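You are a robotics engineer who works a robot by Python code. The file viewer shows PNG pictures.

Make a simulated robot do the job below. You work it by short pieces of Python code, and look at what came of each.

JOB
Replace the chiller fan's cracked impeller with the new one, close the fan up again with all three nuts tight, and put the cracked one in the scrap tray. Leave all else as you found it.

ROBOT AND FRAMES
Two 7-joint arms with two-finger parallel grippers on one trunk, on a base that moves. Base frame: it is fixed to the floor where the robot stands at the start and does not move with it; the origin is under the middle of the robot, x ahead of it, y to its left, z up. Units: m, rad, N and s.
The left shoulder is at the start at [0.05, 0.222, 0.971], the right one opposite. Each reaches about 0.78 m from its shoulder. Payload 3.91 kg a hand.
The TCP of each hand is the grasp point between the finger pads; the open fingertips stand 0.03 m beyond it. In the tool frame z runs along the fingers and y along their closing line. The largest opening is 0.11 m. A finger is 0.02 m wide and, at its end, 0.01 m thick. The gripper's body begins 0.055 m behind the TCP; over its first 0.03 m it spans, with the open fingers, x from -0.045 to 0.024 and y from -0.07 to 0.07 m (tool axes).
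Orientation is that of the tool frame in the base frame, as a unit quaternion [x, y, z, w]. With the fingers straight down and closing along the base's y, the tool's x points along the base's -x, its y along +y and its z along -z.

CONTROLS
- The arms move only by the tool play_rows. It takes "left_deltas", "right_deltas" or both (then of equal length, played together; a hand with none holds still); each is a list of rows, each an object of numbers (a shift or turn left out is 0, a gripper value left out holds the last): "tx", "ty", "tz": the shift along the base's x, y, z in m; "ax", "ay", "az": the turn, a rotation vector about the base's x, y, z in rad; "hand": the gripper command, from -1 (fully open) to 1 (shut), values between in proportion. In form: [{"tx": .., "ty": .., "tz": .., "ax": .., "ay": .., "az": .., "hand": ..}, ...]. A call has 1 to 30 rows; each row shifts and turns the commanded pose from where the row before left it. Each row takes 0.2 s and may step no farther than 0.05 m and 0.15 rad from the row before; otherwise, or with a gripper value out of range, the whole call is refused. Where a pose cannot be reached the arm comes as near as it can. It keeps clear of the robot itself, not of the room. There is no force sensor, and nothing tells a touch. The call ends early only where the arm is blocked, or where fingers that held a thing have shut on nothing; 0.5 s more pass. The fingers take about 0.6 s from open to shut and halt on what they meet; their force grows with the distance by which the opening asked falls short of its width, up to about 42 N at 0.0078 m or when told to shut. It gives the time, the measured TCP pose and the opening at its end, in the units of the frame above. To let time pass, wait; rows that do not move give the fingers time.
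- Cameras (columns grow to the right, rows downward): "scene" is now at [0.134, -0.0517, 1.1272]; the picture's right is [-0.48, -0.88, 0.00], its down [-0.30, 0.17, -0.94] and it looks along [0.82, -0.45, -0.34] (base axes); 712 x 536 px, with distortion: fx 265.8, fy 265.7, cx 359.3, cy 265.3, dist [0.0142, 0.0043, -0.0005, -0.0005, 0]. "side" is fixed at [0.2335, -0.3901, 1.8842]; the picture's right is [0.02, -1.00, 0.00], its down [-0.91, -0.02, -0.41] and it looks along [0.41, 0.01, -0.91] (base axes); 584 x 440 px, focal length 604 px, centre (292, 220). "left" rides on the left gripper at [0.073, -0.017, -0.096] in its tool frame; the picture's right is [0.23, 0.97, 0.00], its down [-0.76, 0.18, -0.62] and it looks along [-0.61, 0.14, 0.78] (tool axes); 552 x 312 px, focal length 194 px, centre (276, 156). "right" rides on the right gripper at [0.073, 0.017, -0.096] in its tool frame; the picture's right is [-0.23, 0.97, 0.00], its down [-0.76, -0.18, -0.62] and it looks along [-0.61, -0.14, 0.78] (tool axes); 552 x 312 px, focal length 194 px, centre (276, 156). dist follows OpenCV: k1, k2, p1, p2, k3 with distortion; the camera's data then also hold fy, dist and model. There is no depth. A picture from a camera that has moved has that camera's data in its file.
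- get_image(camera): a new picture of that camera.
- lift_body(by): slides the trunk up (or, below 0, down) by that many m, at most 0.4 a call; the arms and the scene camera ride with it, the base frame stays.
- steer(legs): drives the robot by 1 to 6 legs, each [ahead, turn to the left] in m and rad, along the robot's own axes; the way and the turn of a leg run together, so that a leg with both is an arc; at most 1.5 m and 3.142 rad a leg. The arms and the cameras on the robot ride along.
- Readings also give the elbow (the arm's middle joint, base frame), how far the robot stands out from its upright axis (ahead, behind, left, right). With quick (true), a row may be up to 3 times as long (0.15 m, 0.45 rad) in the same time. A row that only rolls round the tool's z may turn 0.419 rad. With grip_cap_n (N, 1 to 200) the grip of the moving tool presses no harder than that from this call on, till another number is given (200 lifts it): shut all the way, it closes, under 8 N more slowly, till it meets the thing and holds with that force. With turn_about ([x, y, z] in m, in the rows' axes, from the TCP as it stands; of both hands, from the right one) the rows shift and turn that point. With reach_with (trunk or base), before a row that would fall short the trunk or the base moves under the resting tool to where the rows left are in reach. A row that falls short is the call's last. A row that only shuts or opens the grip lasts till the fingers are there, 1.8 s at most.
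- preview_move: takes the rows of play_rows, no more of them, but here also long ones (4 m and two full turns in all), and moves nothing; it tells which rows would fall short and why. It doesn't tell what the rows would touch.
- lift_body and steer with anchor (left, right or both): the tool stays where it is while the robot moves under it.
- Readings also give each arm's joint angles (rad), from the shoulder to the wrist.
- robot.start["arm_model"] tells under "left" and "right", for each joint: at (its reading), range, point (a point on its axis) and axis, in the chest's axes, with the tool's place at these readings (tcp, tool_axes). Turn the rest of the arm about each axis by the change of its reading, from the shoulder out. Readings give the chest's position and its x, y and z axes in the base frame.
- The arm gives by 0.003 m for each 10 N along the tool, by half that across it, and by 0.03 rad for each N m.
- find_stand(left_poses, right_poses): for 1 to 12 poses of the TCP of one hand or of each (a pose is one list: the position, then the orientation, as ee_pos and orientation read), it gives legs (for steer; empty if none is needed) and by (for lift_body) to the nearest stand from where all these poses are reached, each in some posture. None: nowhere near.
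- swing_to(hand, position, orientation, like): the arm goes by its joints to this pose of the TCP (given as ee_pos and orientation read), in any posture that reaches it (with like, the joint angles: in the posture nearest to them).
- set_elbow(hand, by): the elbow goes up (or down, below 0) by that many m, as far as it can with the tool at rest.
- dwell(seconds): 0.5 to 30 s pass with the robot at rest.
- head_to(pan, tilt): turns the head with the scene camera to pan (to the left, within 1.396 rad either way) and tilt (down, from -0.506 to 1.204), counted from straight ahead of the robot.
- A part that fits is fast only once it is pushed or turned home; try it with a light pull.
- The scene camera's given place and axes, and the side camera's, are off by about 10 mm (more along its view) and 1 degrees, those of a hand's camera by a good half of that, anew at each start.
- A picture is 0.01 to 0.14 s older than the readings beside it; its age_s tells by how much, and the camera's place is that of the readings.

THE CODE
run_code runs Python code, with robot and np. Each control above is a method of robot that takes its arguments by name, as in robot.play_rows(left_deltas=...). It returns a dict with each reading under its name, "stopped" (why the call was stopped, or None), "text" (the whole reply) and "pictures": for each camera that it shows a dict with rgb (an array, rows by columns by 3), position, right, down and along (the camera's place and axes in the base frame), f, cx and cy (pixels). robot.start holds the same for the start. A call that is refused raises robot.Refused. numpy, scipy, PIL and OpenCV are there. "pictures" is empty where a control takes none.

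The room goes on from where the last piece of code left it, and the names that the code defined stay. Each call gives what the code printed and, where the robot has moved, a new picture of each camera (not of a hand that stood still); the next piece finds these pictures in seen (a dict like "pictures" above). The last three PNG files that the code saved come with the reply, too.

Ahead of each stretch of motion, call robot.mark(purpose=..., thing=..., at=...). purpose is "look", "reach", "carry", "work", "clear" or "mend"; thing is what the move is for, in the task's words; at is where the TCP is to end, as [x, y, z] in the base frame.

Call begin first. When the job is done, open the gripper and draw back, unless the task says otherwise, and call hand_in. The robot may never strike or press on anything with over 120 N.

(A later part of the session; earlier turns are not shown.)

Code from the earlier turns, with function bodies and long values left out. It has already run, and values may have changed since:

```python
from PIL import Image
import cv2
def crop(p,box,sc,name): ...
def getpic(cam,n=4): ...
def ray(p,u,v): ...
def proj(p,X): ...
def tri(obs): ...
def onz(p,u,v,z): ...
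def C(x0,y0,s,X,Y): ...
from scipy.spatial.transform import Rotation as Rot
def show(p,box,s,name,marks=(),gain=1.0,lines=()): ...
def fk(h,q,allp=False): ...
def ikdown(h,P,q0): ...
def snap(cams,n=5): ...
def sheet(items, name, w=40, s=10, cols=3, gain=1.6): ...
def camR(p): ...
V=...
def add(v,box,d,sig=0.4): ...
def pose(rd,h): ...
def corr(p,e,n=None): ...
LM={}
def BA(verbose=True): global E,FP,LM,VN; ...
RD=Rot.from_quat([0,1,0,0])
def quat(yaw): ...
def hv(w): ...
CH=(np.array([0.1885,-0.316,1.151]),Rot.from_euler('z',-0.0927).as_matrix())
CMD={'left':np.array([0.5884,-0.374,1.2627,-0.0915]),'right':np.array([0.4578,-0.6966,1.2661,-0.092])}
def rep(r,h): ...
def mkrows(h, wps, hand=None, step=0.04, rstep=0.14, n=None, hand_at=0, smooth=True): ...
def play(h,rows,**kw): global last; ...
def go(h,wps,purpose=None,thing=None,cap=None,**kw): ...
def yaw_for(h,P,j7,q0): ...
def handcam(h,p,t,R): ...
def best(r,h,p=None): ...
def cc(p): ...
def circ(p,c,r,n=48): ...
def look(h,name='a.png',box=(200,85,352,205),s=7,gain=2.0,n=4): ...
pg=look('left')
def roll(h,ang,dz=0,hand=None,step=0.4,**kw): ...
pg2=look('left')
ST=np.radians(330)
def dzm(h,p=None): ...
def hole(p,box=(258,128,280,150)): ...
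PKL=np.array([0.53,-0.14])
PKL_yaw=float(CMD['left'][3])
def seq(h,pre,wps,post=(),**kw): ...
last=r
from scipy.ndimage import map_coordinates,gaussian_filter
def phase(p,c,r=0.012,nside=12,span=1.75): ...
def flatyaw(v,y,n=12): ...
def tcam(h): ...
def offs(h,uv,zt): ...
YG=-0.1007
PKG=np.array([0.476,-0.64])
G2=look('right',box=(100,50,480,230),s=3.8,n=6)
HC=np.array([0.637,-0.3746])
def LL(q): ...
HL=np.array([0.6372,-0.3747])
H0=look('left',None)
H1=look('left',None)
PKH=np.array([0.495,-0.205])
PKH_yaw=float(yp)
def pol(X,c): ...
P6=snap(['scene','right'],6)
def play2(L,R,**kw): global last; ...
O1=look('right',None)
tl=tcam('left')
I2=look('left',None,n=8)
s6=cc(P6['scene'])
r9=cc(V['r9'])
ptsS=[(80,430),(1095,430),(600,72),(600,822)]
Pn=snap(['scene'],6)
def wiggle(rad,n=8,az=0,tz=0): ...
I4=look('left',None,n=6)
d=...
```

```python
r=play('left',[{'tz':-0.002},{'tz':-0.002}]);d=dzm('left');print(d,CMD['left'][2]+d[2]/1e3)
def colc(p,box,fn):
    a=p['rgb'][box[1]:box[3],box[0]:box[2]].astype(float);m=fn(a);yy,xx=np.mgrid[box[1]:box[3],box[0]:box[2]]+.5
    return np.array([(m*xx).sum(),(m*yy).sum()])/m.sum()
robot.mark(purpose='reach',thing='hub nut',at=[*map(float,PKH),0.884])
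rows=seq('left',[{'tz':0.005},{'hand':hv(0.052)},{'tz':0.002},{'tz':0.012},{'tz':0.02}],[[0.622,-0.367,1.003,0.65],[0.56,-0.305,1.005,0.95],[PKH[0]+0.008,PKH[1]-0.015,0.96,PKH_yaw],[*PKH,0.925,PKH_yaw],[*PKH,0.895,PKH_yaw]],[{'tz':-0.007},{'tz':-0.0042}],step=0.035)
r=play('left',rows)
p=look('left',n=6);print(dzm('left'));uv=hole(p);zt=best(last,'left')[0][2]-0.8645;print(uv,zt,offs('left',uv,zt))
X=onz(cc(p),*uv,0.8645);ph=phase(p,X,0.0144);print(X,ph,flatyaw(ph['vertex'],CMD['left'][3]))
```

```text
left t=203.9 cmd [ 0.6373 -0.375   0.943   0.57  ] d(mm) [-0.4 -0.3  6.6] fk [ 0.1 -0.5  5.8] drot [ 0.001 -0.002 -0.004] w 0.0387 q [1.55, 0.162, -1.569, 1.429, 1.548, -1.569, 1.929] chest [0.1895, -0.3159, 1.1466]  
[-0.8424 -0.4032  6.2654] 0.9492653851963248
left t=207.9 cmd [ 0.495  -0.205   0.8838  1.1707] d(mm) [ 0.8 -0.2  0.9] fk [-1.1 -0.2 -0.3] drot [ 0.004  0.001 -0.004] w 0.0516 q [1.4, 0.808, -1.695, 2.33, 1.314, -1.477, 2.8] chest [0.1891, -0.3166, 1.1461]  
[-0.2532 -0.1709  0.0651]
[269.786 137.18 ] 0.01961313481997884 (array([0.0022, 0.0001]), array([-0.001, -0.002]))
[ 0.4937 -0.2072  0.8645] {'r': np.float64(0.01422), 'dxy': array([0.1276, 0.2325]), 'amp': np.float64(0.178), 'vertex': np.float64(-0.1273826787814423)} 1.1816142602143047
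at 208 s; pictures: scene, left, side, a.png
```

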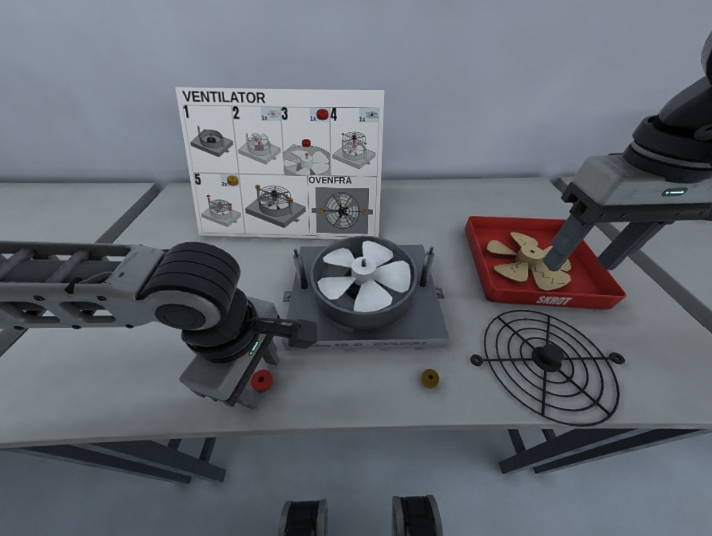

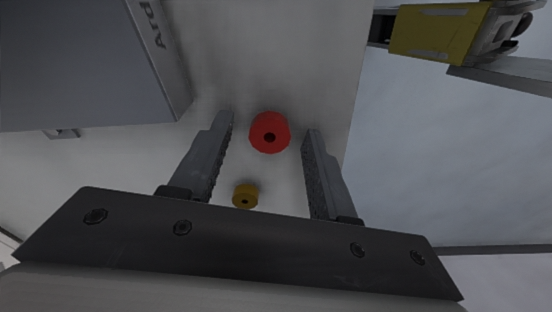

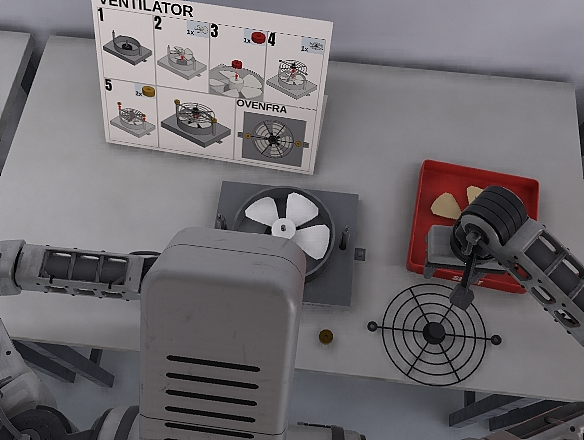

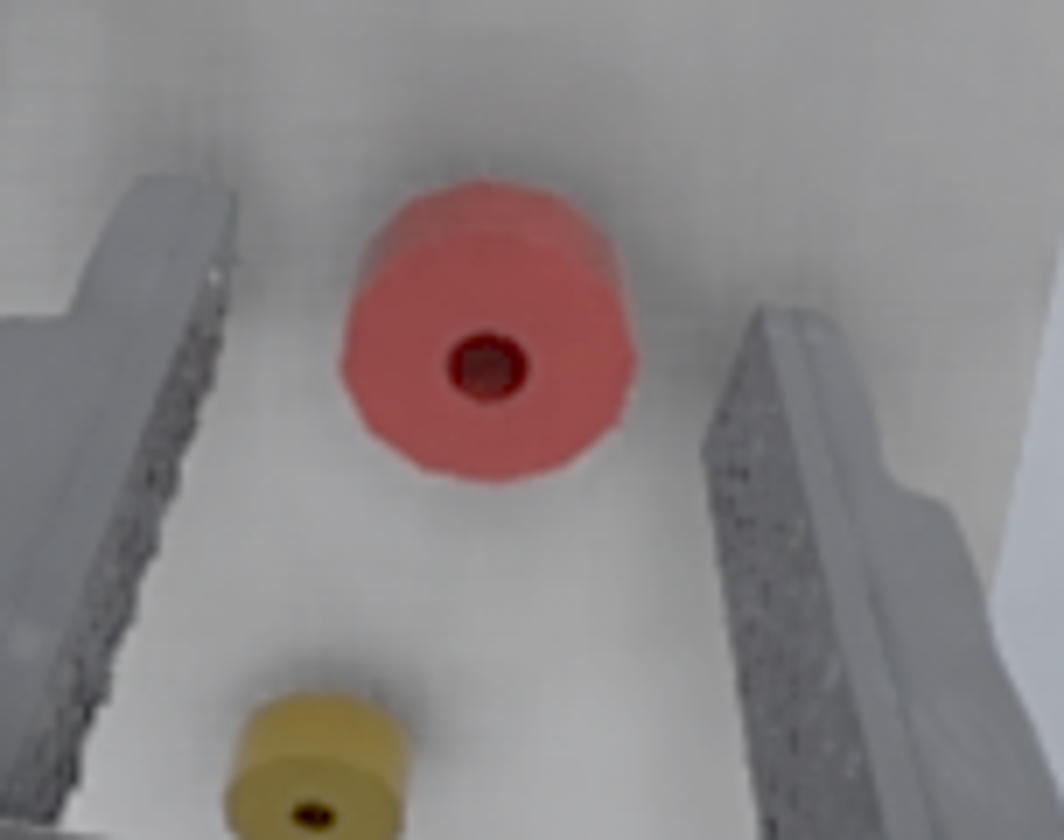

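```python
r=play('left',[{'tx':-0.001,'ty':-0.0012,'hand':hv(0.04)},{'tz':0.0},{'hand':1.0}],grip_cap_n=35)
N1=look('left',None,n=6);print(dzm('left'));uv=hole(N1);print(uv,offs('left',uv,0.0208))
YH=1.517
robot.mark(purpose='carry',thing='hub nut',at=[*map(float,HL),0.973])
rows=seq('left',[{'tz':0.008},{'tz':0.02}],[[PKH[0]+0.008,PKH[1]-0.015,0.96,1.22],[0.56,-0.305,1.012,1.38],[0.62,-0.362,1.022,YH],[*HL,1.016,YH]],step=0.035)
r=play('left',rows)
N2=look('left',None,n=8);print(dzm('left'));uv=hole(N2);print(uv,offs('left',uv,0.0208))
zt=best(last,'left')[0][2]-0.9457
show(N2,(230,80,310,160),12,'a.png',gain=1.5,marks=[proj(tl,[0,0,zt]),proj(tl,[0,0,0.0208])],lines=[circ(tl,[0,0,zt+0.014],.0205)])
```

```text
left t=209.2 cmd [ 0.494  -0.2062  0.8838  1.1707] d(mm) [-0.6 -0.1 -0.3] fk [-1.2 -1.2 -0.6] drot [ 0.004  0.001 -0.004] w 0.0276 q [1.398, 0.799, -1.695, 2.33, 1.312, -1.478, 2.808] chest [0.1891, -0.3166, 1.1461]  
[-0.9491 -0.8968 -0.071 ]
[268.6799 139.9855] (array([-0.001,  0.   ]), array([0.0004, 0.0009]))
left t=211.8 cmd [ 0.6372 -0.3747  1.016   1.517 ] d(mm) [ 0.1 -0.2  1.4] fk [-0.5 -0.2  0.8] drot [ 0.004  0.007 -0.006] w 0.0276 q [1.67, 0.155, -1.508, 1.405, 1.66, -1.67, 2.862] chest [0.189, -0.3159, 1.1477]  
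[-0.0493 -0.259   1.3044]
[268.8812 140.217 ] (array([-0.0012,  0.0002]), array([-0.0001,  0.0012]))
at 212 s; pictures: scene, left, side, a.png
```

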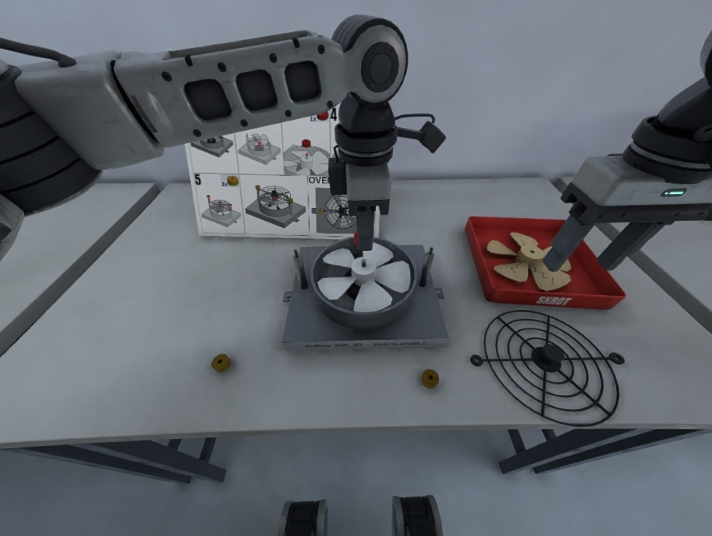

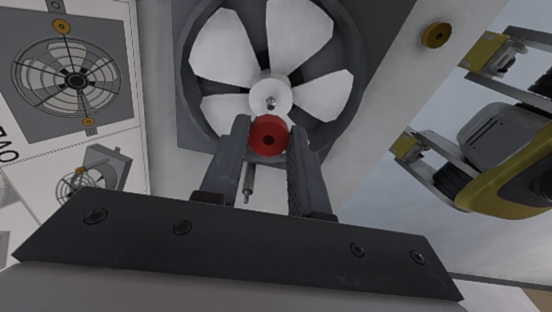

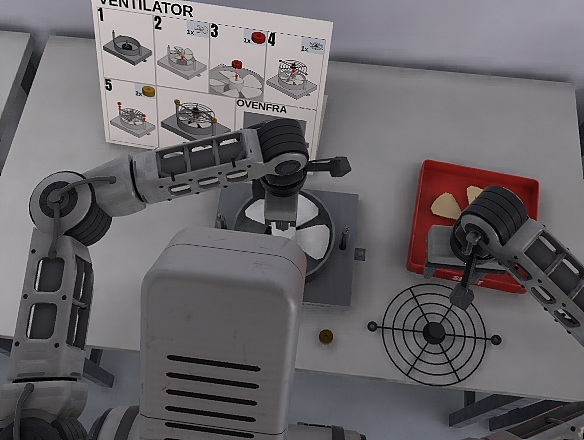

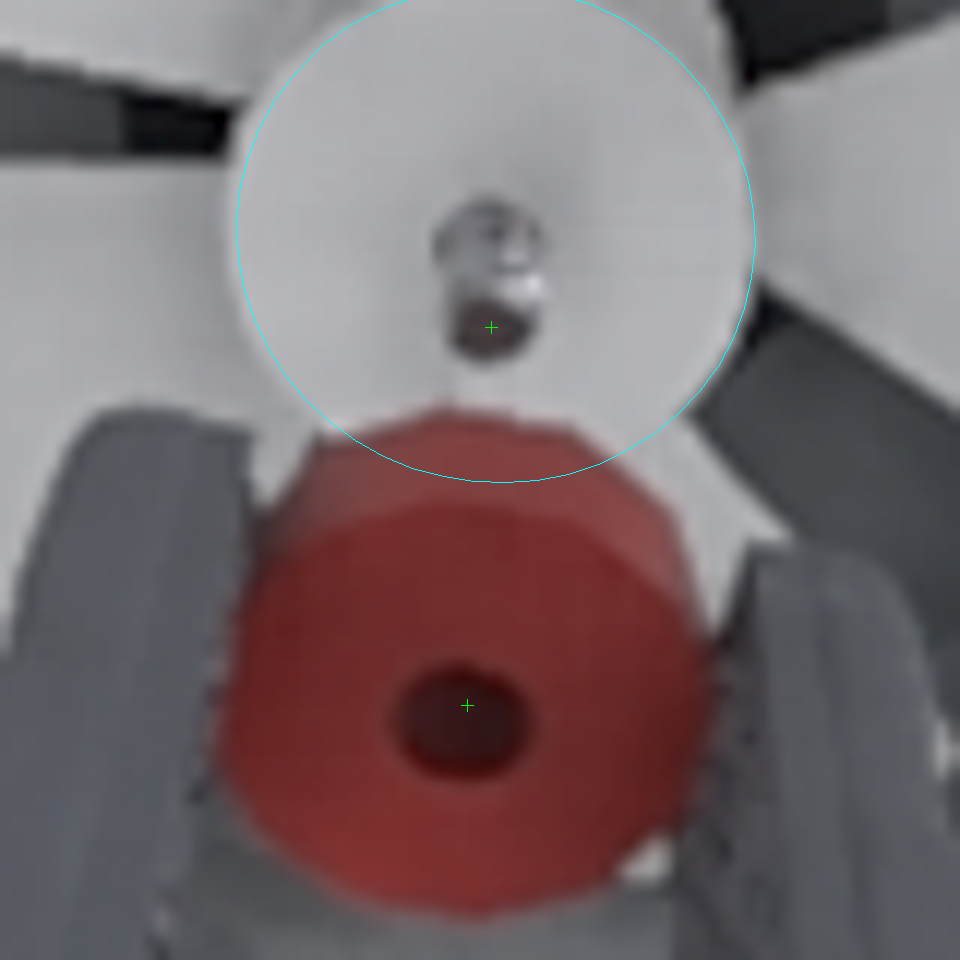

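```python
rows=seq('left',[],[[0.6374,-0.3753,0.982,YH]],[{'tz':-0.003},{'tz':-0.0025},{'tz':-0.0025}],step=0.015)
r=play('left',rows);d=dzm('left');print(d)
if d[2]<2.5:
    r=play('left',[{'tz':-0.002},{'tz':-0.002},{'tz':-0.002}]);d=dzm('left');print(d)
N3=look('left',n=6);print(hole(N3))
```

```text
left t=213.6 cmd [ 0.6374 -0.3753  0.974   1.517 ] d(mm) [-1.5  0.1  1.1] fk [-0.5  0.2  1.4] drot [ 0.004  0.001 -0.006] w 0.0276 q [1.618, 0.162, -1.573, 1.426, 1.618, -1.587, 2.868] chest [0.1893, -0.3176, 1.147]  
[-0.7348  0.1112  1.2651]
left t=214.3 cmd [ 0.6374 -0.3753  0.968   1.517 ] d(mm) [-0.2 -0.8  2.2] fk [-0.8 -0.4  3.7] drot [ 0.004  0.001 -0.006] w 0.0275 q [1.611, 0.161, -1.576, 1.426, 1.613, -1.581, 2.869] chest [0.189, -0.3176, 1.1471]  
[-0.664  -0.4337  3.1368]
[268.8868 139.8645]
at 214 s; pictures: scene, left, side, a.png
```

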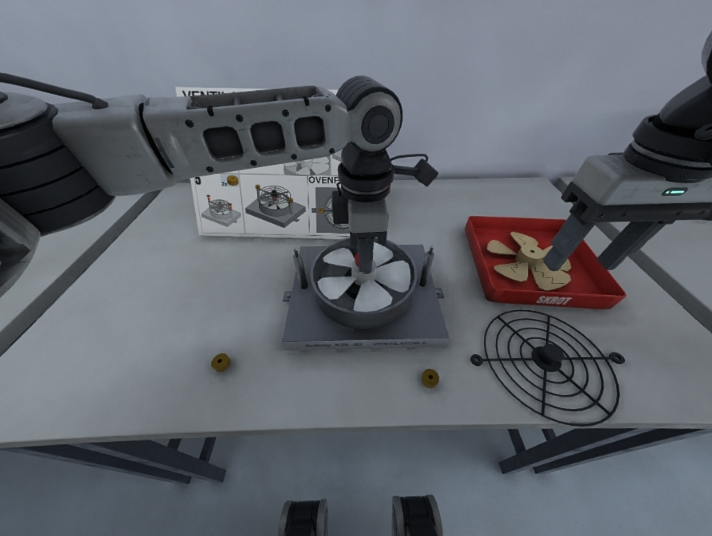

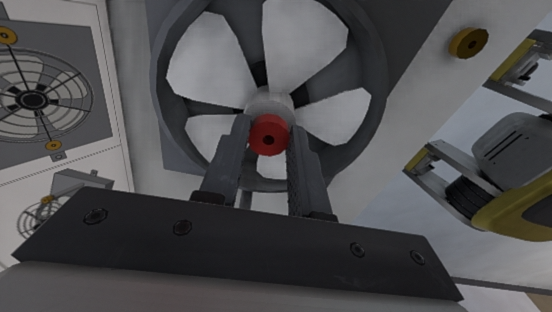

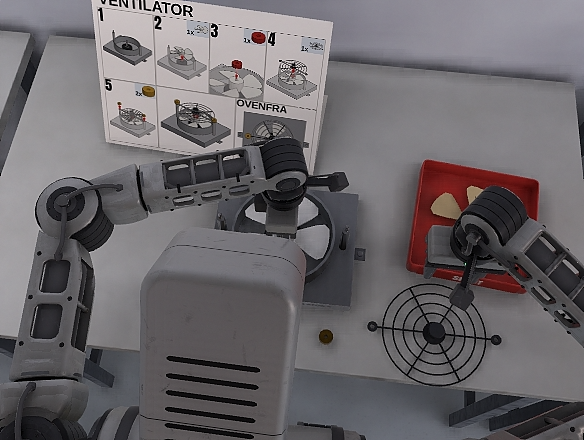

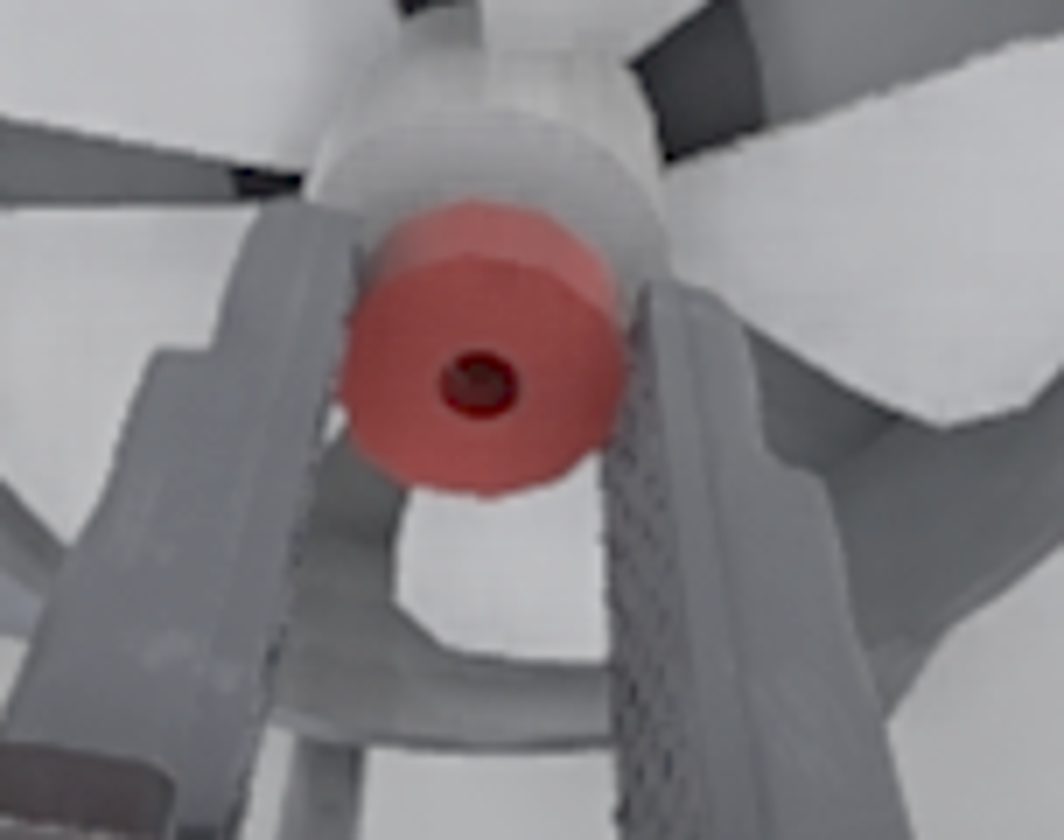

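```python
def rollxy(h,ang,dz,dxy):
    rows=roll(h,ang,dz)
    for x in rows: x['tx']=float(dxy[0]*x['az']/ang);x['ty']=float(dxy[1]*x['az']/ang)
    return rows
robot.mark(purpose='work',thing='hub nut',at=[*map(float,HL),0.966])
try: r=play('left',rollxy('left',-ST,-0.0009,[-0.0002,0.0004]))
except robot.Refused as e: print(e);r=play('left',roll('left',-ST,-0.0009))
d=dzm('left');print(d,CMD['left'][2]+d[2]/1e3)
r=play('left',[{'tz':0.0045}]);d=dzm('left');print(d,CMD['left'][2]+d[2]/1e3)
N4=look('left',n=6);print(hole(N4))
```

```text
left t=217.9 cmd [ 0.6372 -0.3749  0.9671 -4.2426] d(mm) [-0.1  0.1  2.2] fk [-0.6 -0.5  3.9] drot [-0.001 -0.002 -0.002] w 0.0269 q [1.573, 0.166, -1.532, 1.436, 1.566, -1.607, -2.882] chest [0.1879, -0.3152, 1.1483]  
[-0.3462 -0.1789  3.0769] 0.9701769447509799
left t=218.2 cmd [ 0.6372 -0.3749  0.9716 -4.2426] d(mm) [ 0.   0.1 -2.3] fk [-1.2  0.3 -1.8] drot [-0.001 -0.002 -0.005] w 0.0269 q [1.573, 0.168, -1.532, 1.44, 1.566, -1.609, -2.882] chest [0.1887, -0.3167, 1.1471]  
[-0.4671  0.0907 -1.8428] 0.9697571823657544
[268.7358 139.3585]
at 218 s; pictures: scene, left, side, a.png
```

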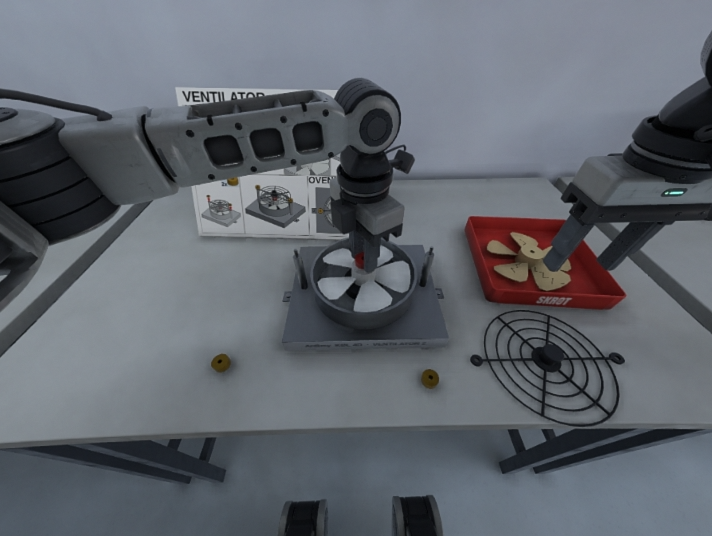

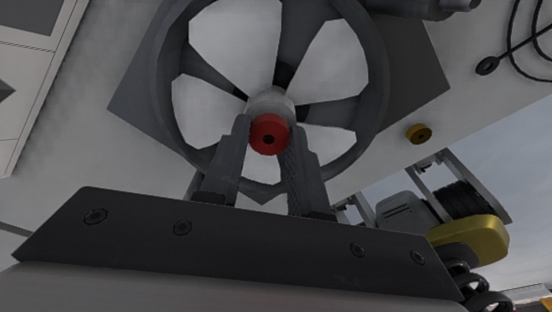

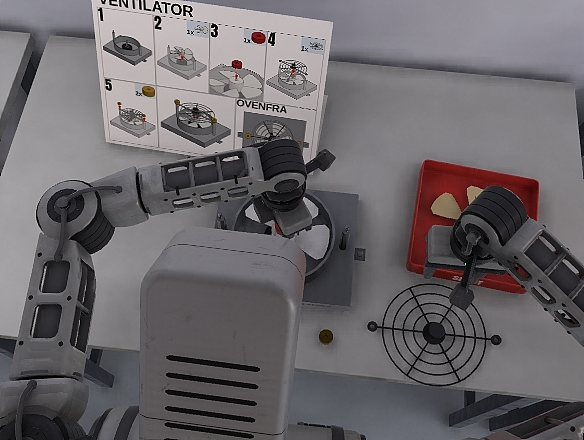

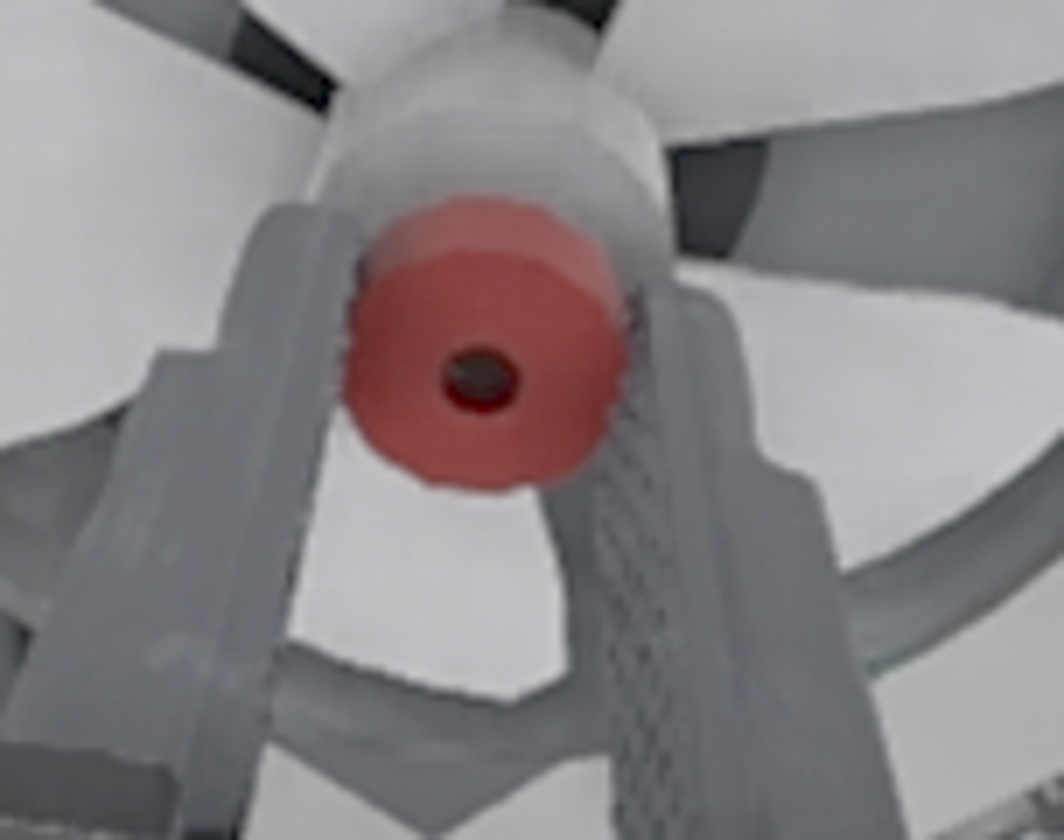

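```python
def twist(h):
    t,R=pose(last,h);e=(Rot.from_matrix(R)*(Rot.from_euler('z',CMD[h][3])*RD).inv()).as_rotvec()[2]
    Rf=CH[1]@fk(h,last[h+'_joint angles'])[1];e2=(Rot.from_matrix(Rf)*(Rot.from_euler('z',CMD[h][3])*RD).inv()).as_rotvec()[2]
    return round(float(e+e2)/2,4)
ims=[]
for k in range(3):
    r=play('left',[{'hand':hv(0.042),'tz':-0.0029 if k==0 else 0.0}]+roll('left',ST))
    r=play('left',[{'hand':1.0}]+roll('left',-ST,-0.00115))
    p=look('left',None);d=dzm('left');print(k+2,d,hole(p),twist('left'));ims.append((p,235,95))
    if twist('left')>0.01:break
sheet(ims,'a.png',w=70,s=6,gain=2,cols=3)
```

```text
left t=222.0 cmd [ 0.6372 -0.3749  0.9687  1.517 ] d(mm) [-0.8 -1.2 -0.1] fk [-0.6 -0.2 -0.5] drot [0.002 0.004 0.001] w 0.0421 q [1.592, 0.164, -1.567, 1.429, 1.595, -1.583, 2.878] chest [0.1877, -0.3171, 1.1485]  
left t=226.2 cmd [ 0.6372 -0.3749  0.9675 -4.2426] d(mm) [ 0.7 -0.1  1.5] fk [-0.5  0.2 -0. ] drot [-0.003 -0.001 -0.002] w 0.0288 q [1.59, 0.168, -1.555, 1.436, 1.587, -1.59, -2.88] chest [0.1891, -0.3172, 1.145]  
2 [-0.2521 -0.2524  0.7474] [268.5635 140.5027] -0.0001
left t=230.2 cmd [ 0.6372 -0.3749  0.9675  1.517 ] d(mm) [ 0.3 -0.4  1.3] fk [-1.  -0.6  1.5] drot [0.    0.    0.001] w 0.0427 q [1.592, 0.164, -1.571, 1.433, 1.592, -1.578, 2.88] chest [0.1898, -0.316, 1.1506]  
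left t=234.4 cmd [ 0.6372 -0.3749  0.9664 -4.2426] d(mm) [-0.9 -1.7 -0.1] fk [-0.5 -0.3  1.1] drot [ 0.002 -0.001  0.003] w 0.0285 q [1.56, 0.166, -1.534, 1.435, 1.555, -1.602, -2.88] chest [0.1898, -0.316, 1.1507]  
3 [-0.7583 -0.8309  0.2564] [268.5734 140.9949] 0.002
left t=238.4 cmd [ 0.6372 -0.3749  0.9664  1.517 ] d(mm) [-1.3 -1.8 -0.5] fk [-1.3 -0.3 -0.2] drot [-0.001  0.001  0.   ] w 0.0424 q [1.587, 0.164, -1.562, 1.433, 1.587, -1.587, 2.88] chest [0.1896, -0.3161, 1.147]  
left t=242.7 cmd [ 0.6372 -0.3749  0.9652 -4.2426] d(mm) [-0.4 -0.8  0.9] fk [-0.7 -0.3 -0.2] drot [-0.001 -0.002  0.003] w 0.0272 q [1.571, 0.166, -1.545, 1.436, 1.566, -1.595, -2.88] chest [0.1896, -0.3161, 1.1471]  
4 [-0.6844 -0.4024  0.0999] [268.7659 141.4775] 0.0014
at 243 s; pictures: scene, left, side, a.png
```

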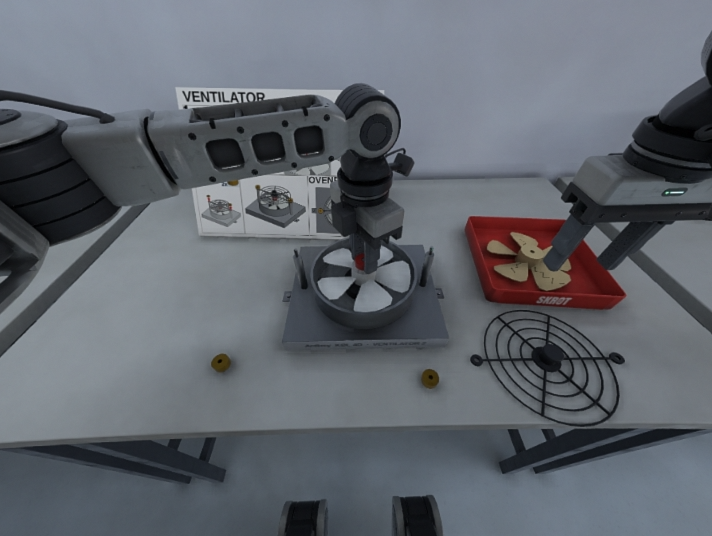

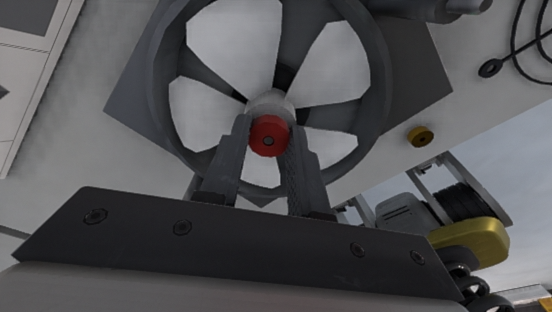

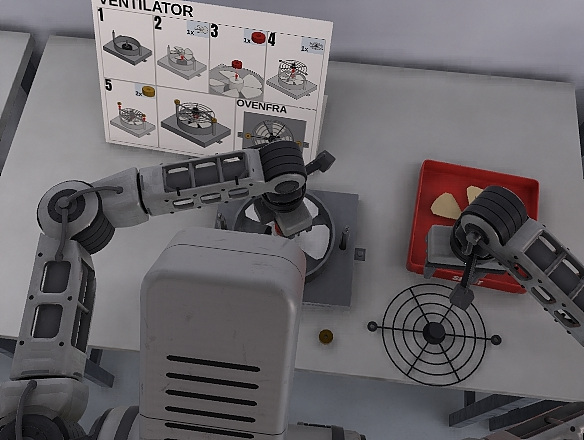

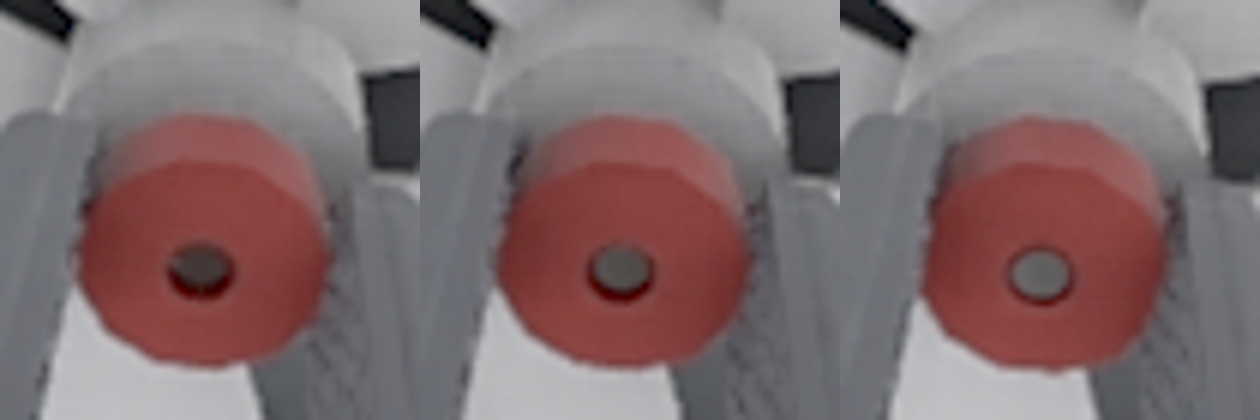

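```python
robot.mark(purpose='work',thing='hub nut',at=[*map(float,HL),0.965])
r=play('left',[{'hand':hv(0.042),'tz':0.0005}]+roll('left',ST))
ims=[];tot=0
def nutphase(h,p,zt,rad,box):
    q=dict(handcam(h,p,np.zeros(3),RD.as_matrix()));uv=hole(p,box);X=onz(cc(q),*uv,-zt)
    ph=phase(q,X,rad,span=0.9);return round(flatyaw(ph['vertex'],0),3),ph['amp']
BL_=(258,128,280,150)
for a in [1.7,0.7,0.8,0.8,0.9,0.85]:
    r=play('left',([{'hand':1.0}] if tot==0 else [])+roll('left',-a,-0.0002*a,step=0.3));tot+=a
    p=look('left',None);print(round(tot,2),dzm('left'),twist('left'),nutphase('left',p,0.02,0.0144,BL_));ims.append((p,235,95))
    if twist('left')>0.01:break
sheet(ims,'a.png',w=70,s=6,gain=2,cols=3)
```

```text
left t=246.8 cmd [ 0.6372 -0.3749  0.9657  1.517 ] d(mm) [-0.6 -0.9  0.5] fk [-0.7  0.1 -1.3] drot [0.001 0.001 0.   ] w 0.0419 q [1.595, 0.164, -1.58, 1.431, 1.597, -1.573, 2.878] chest [0.1896, -0.3161, 1.1475]  
left t=249.2 cmd [ 0.6372 -0.3749  0.9654 -0.183 ] d(mm) [-1.4  0.2 -1.2] fk [-1.7  0.4 -1.3] drot [ 0.002 -0.    -0.005] w 0.0289 q [1.588, 0.166, -1.571, 1.438, 1.587, -1.58, 1.176] chest [0.1894, -0.3158, 1.1473]  
1.7 [-1.1311  0.1425 -0.6608] -0.0054 (np.float64(0.016), np.float64(0.385))
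left t=250.3 cmd [ 0.6372 -0.3749  0.9653 -0.883 ] d(mm) [-1.   0.5 -1.2] fk [-1.1  0.8 -0.3] drot [0.005 0.002 0.009] w 0.0289 q [1.573, 0.166, -1.548, 1.435, 1.571, -1.599, 0.485] chest [0.1895, -0.316, 1.1472]  
2.4 [-0.8665  0.9219 -0.8551] 0.0079 (np.float64(0.149), np.float64(0.145))
left t=251.5 cmd [ 0.6372 -0.3749  0.9651 -1.683 ] d(mm) [-0.6 -0.5 -0.2] fk [-0.9 -0.1 -1.1] drot [0.    0.003 0.016] w 0.0268 q [1.581, 0.166, -1.562, 1.433, 1.583, -1.583, -0.305] chest [0.1895, -0.3164, 1.1472]  
3.2 [-0.7345 -1.0422 -0.8421] 0.0171 (np.float64(-0.119), np.float64(0.204))
at 252 s; pictures: scene, left, side, a.png
```

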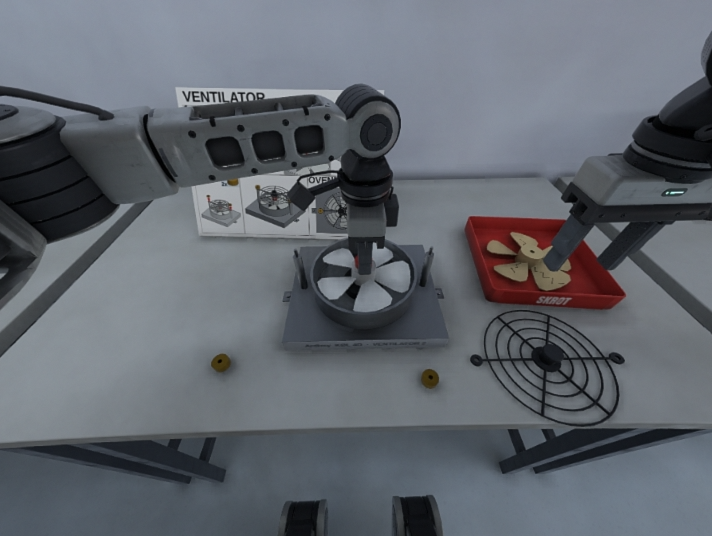

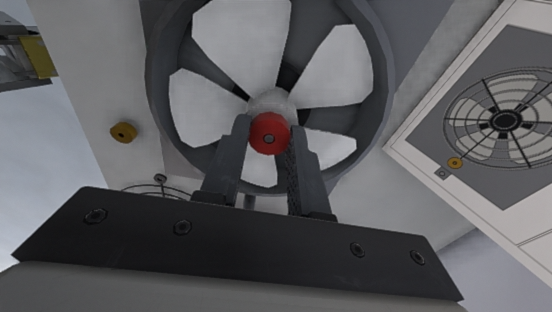

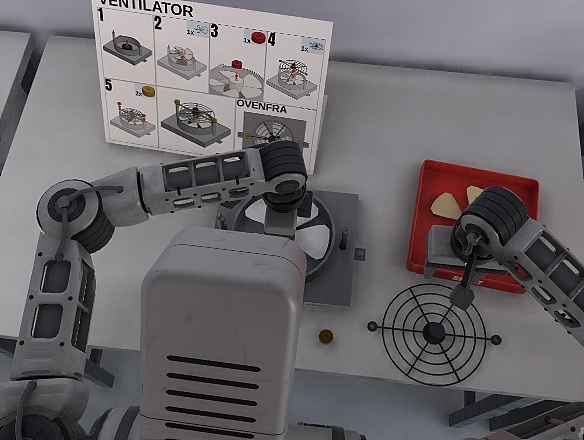

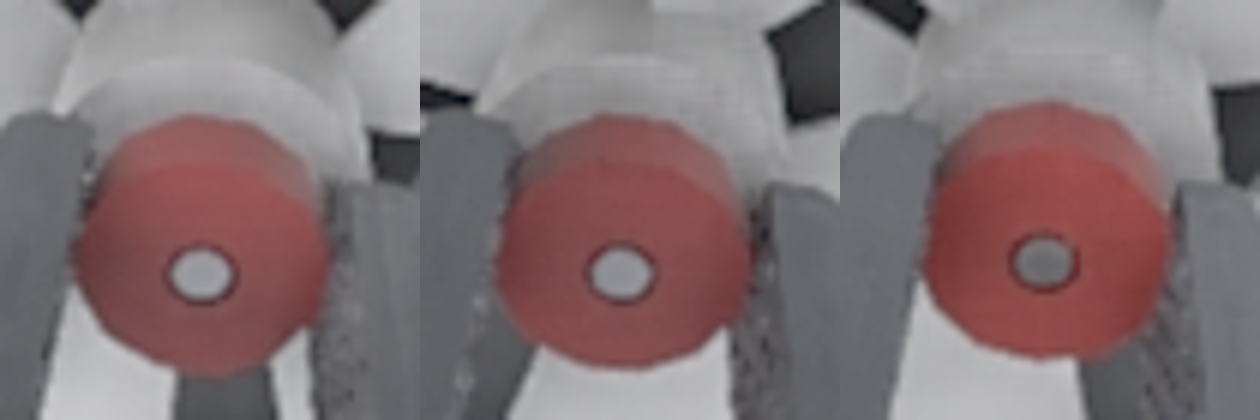

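```python
pA=ims[-1][0];yA=CMD['left'][3]+twist('left')
r=play('left',[{'hand':1.0},{'az':-0.08},{'az':-0.1},{'az':-0.08}],grip_cap_n=200)
p=look('left',None,n=6);print(dzm('left'),twist('left'),nutphase('left',p,0.02,0.0144,BL_))
def topview(h,p,c,half=0.02,n=500,gain=1.8):
    g=np.linspace(half,-half,n);X=c+np.stack([g[:,None]+0*g[None],0*g[:,None]+g[None],np.zeros((n,n))],-1)
    uv=proj(cc(p),X.reshape(-1,3))-0.5
    I=np.stack([map_coordinates(p['rgb'][...,k].astype(float),uv[:,::-1].T,order=3).reshape(n,n) for k in range(3)],-1)
    return (255*(I.clip(0,255)/255)**(1/gain)).astype(np.uint8)
Image.fromarray(np.hstack([topview('left',x,LM['hub'],n=380) for x in (H0,ims[1][0],pA,p)])).save('a.png')
```

```text
left t=252.7 cmd [ 0.6372 -0.3749  0.9651 -1.943 ] d(mm) [-0.9 -0.4 -0.2] fk [-1.6 -1.  -0.8] drot [-0.001  0.004  0.027] w 0.0275 q [1.574, 0.164, -1.552, 1.433, 1.576, -1.59, -0.555] chest [0.1895, -0.3161, 1.1473]  
[-1.4435 -1.148  -0.4386] 0.0265 (np.float64(-0.07), np.float64(0.215))
at 253 s; pictures: scene, left, side, a.png
```

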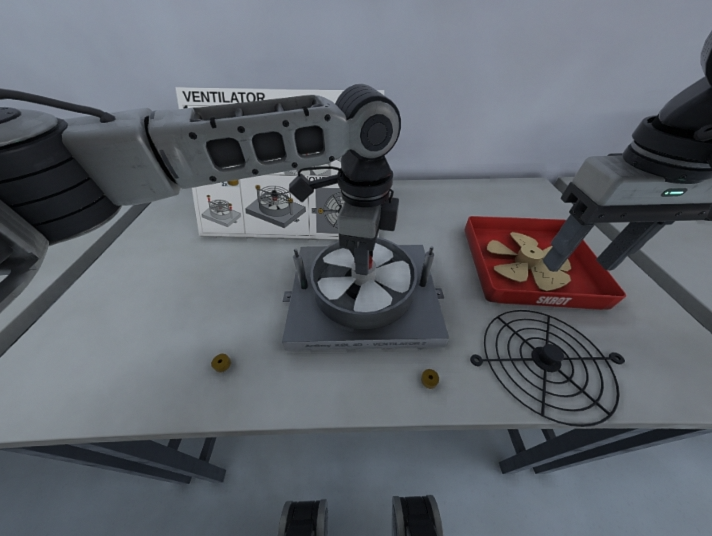

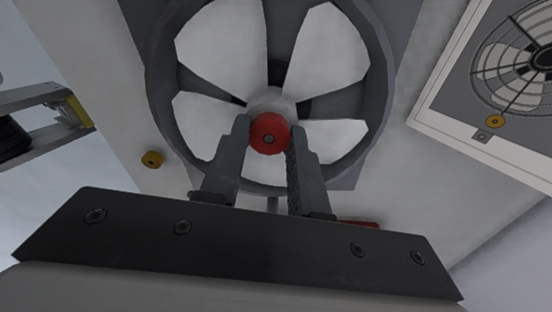

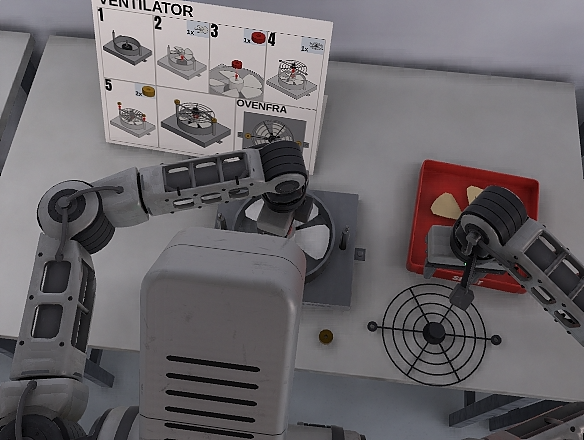

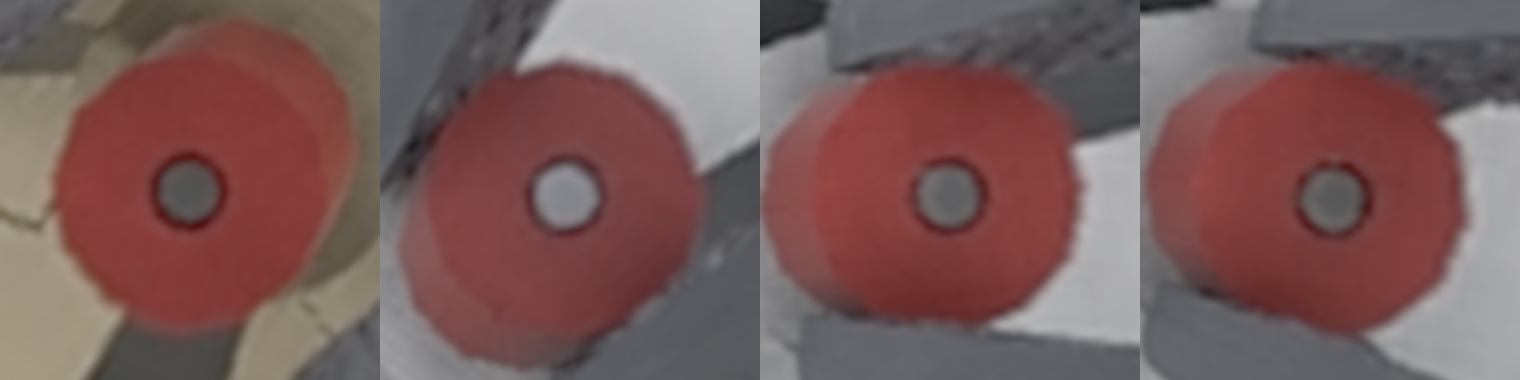

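```python
print('loosening slip hub',nutphase('left',H0,0.02,0.0144,BL_),nutphase('left',H1,0.02,0.0144,BL_),'brass',nutphase('left',pg,0.02,0.012,BL_),nutphase('left',pg2,0.02,0.012,BL_))
pB=p
r=play('left',[{'az':-0.08},{'az':-0.1},{'az':-0.07}])
p=look('left',None,n=6);print(dzm('left'),twist('left'),nutphase('left',p,0.02,0.0144,BL_))
Image.fromarray(np.hstack([topview('left',x,LM['hub'],n=480) for x in (pA,pB,p)])).save('a.png')
```

```text
loosening slip hub (np.float64(-0.181), np.float64(0.05)) (np.float64(-0.085), np.float64(0.324)) brass (np.float64(-0.044), np.float64(0.099)) (np.float64(0.044), np.float64(0.387))
left t=253.9 cmd [ 0.6372 -0.3749  0.9651 -2.193 ] d(mm) [-1.1 -0.3 -0.2] fk [-1.5 -0.1 -1. ] drot [0.003 0.004 0.012] w 0.0286 q [1.569, 0.164, -1.546, 1.433, 1.569, -1.599, -0.82] chest [0.1894, -0.3161, 1.1473]  
[-1.3898 -0.5792 -0.6907] 0.0116 (np.float64(0.229), np.float64(0.205))
at 254 s; pictures: scene, left, side, a.png
```

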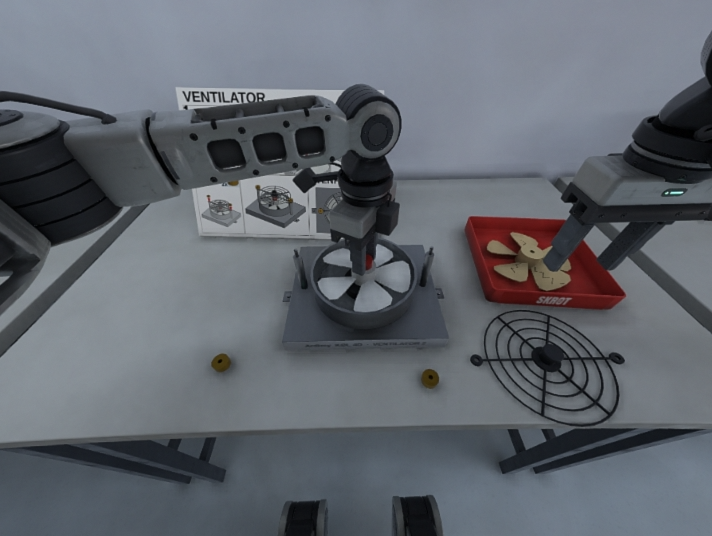

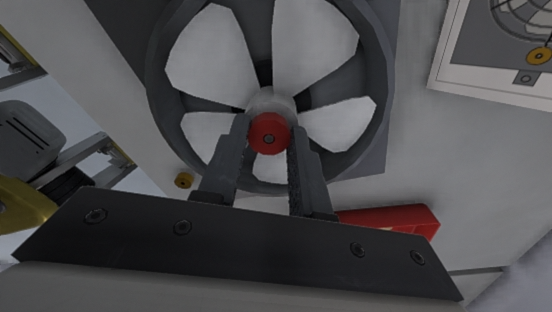

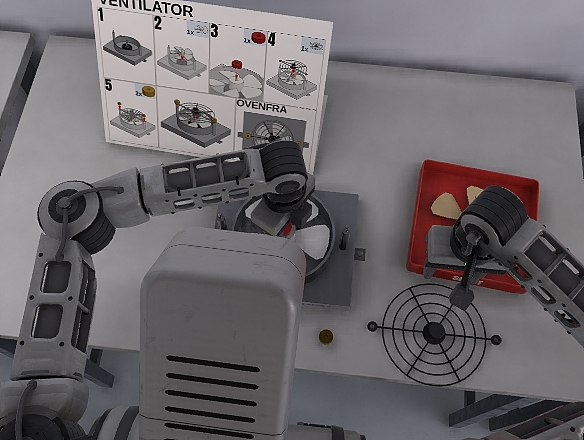

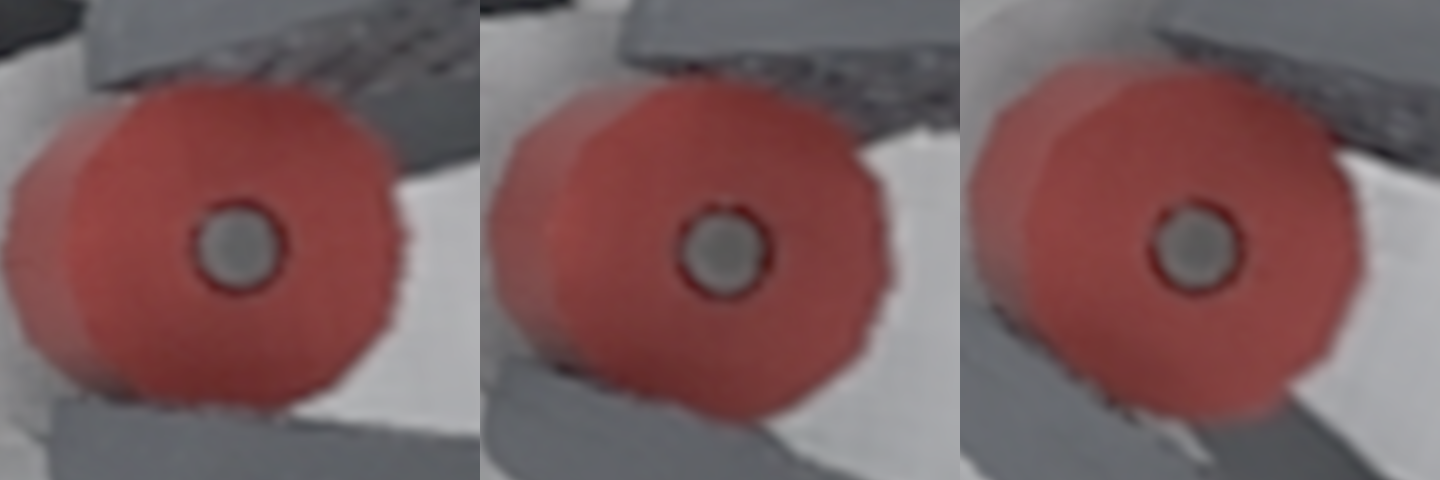

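```python
y0=CMD['left'][3]
robot.mark(purpose='clear',thing='hub nut',at=[*map(float,PKL),0.93])
rows=seq('left',[{'hand':hv(0.046)},{'tz':0.006},{'tz':0.016,'az':0.1}],[[0.63,-0.368,1.015,y0+0.6],[0.555,-0.28,1.02,y0+2.0],[*PKL,0.985,PKL_yaw-0.5],[*PKL,0.93,PKL_yaw]],step=0.035,rstep=0.148)
r=play('left',rows)
Hs=look('right','b.png',box=(440,50,552,170),s=9,n=4,gain=1.3)
PKG2=PKG+[-0.0003,-0.0003]
robot.mark(purpose='reach',thing='fan guard',at=[*map(float,PKG2),0.889])
r=play('right',seq('right',[],[[*PKG2,0.95,YG],[*PKG2,0.90,YG]],[{'tz':-0.007},{'tz':-0.004}],step=0.035,hand=0.048))
G3=look('right',box=(100,50,480,230),s=3.8,n=6);print(dzm('right'))
def shift(a,b,box,rng=8):
    g=lambda p:cv2.resize(p['rgb'].astype(np.float32).mean(2),None,fx=5,fy=5,interpolation=cv2.INTER_CUBIC)
    A=g(a)[box[1]*5:box[3]*5,box[0]*5:box[2]*5];B=g(b)[(box[1]-rng)*5:(box[3]+rng)*5,(box[0]-rng)*5:(box[2]+rng)*5]
    m=cv2.matchTemplate(B,A,cv2.TM_CCOEFF_NORMED);_,v,_,l=cv2.minMaxLoc(m);return np.array(l)/5-rng,round(v,3)
EB=[(142,136,170,162),(400,78,436,110),(255,100,296,156)]
print([shift(G2,G3,b) for b in EB])
```

```text
left t=260.3 cmd [ 0.53   -0.14    0.93    1.4505] d(mm) [-1.4 -0.2  0.8] fk [-1.2 -0.4 -0.5] drot [-0.    -0.003 -0.   ] w 0.0455 q [1.592, 1.058, -1.71, 2.307, 1.494, -1.475, 2.794] chest [0.1893, -0.3174, 1.148]  
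right t=262.3 cmd [ 0.4757 -0.6403  0.889  -0.1007] d(mm) [-0.3  0.5  2.5] fk [-1.3  0.4  1.6] drot [ 0.002 -0.    -0.001] w 0.0471 q [1.346, 1.37, -1.597, 2.274, -1.768, 1.412, -2.213] chest [0.1893, -0.3174, 1.148]  
[-0.2141  0.4062  2.7644]
[(array([1.2, 0.2]), 0.975), (array([-2. ,  0.8]), 0.978), (array([0.6, 0. ]), 0.625)]
at 262 s; pictures: scene, right, left, side, b.png, a.png
```

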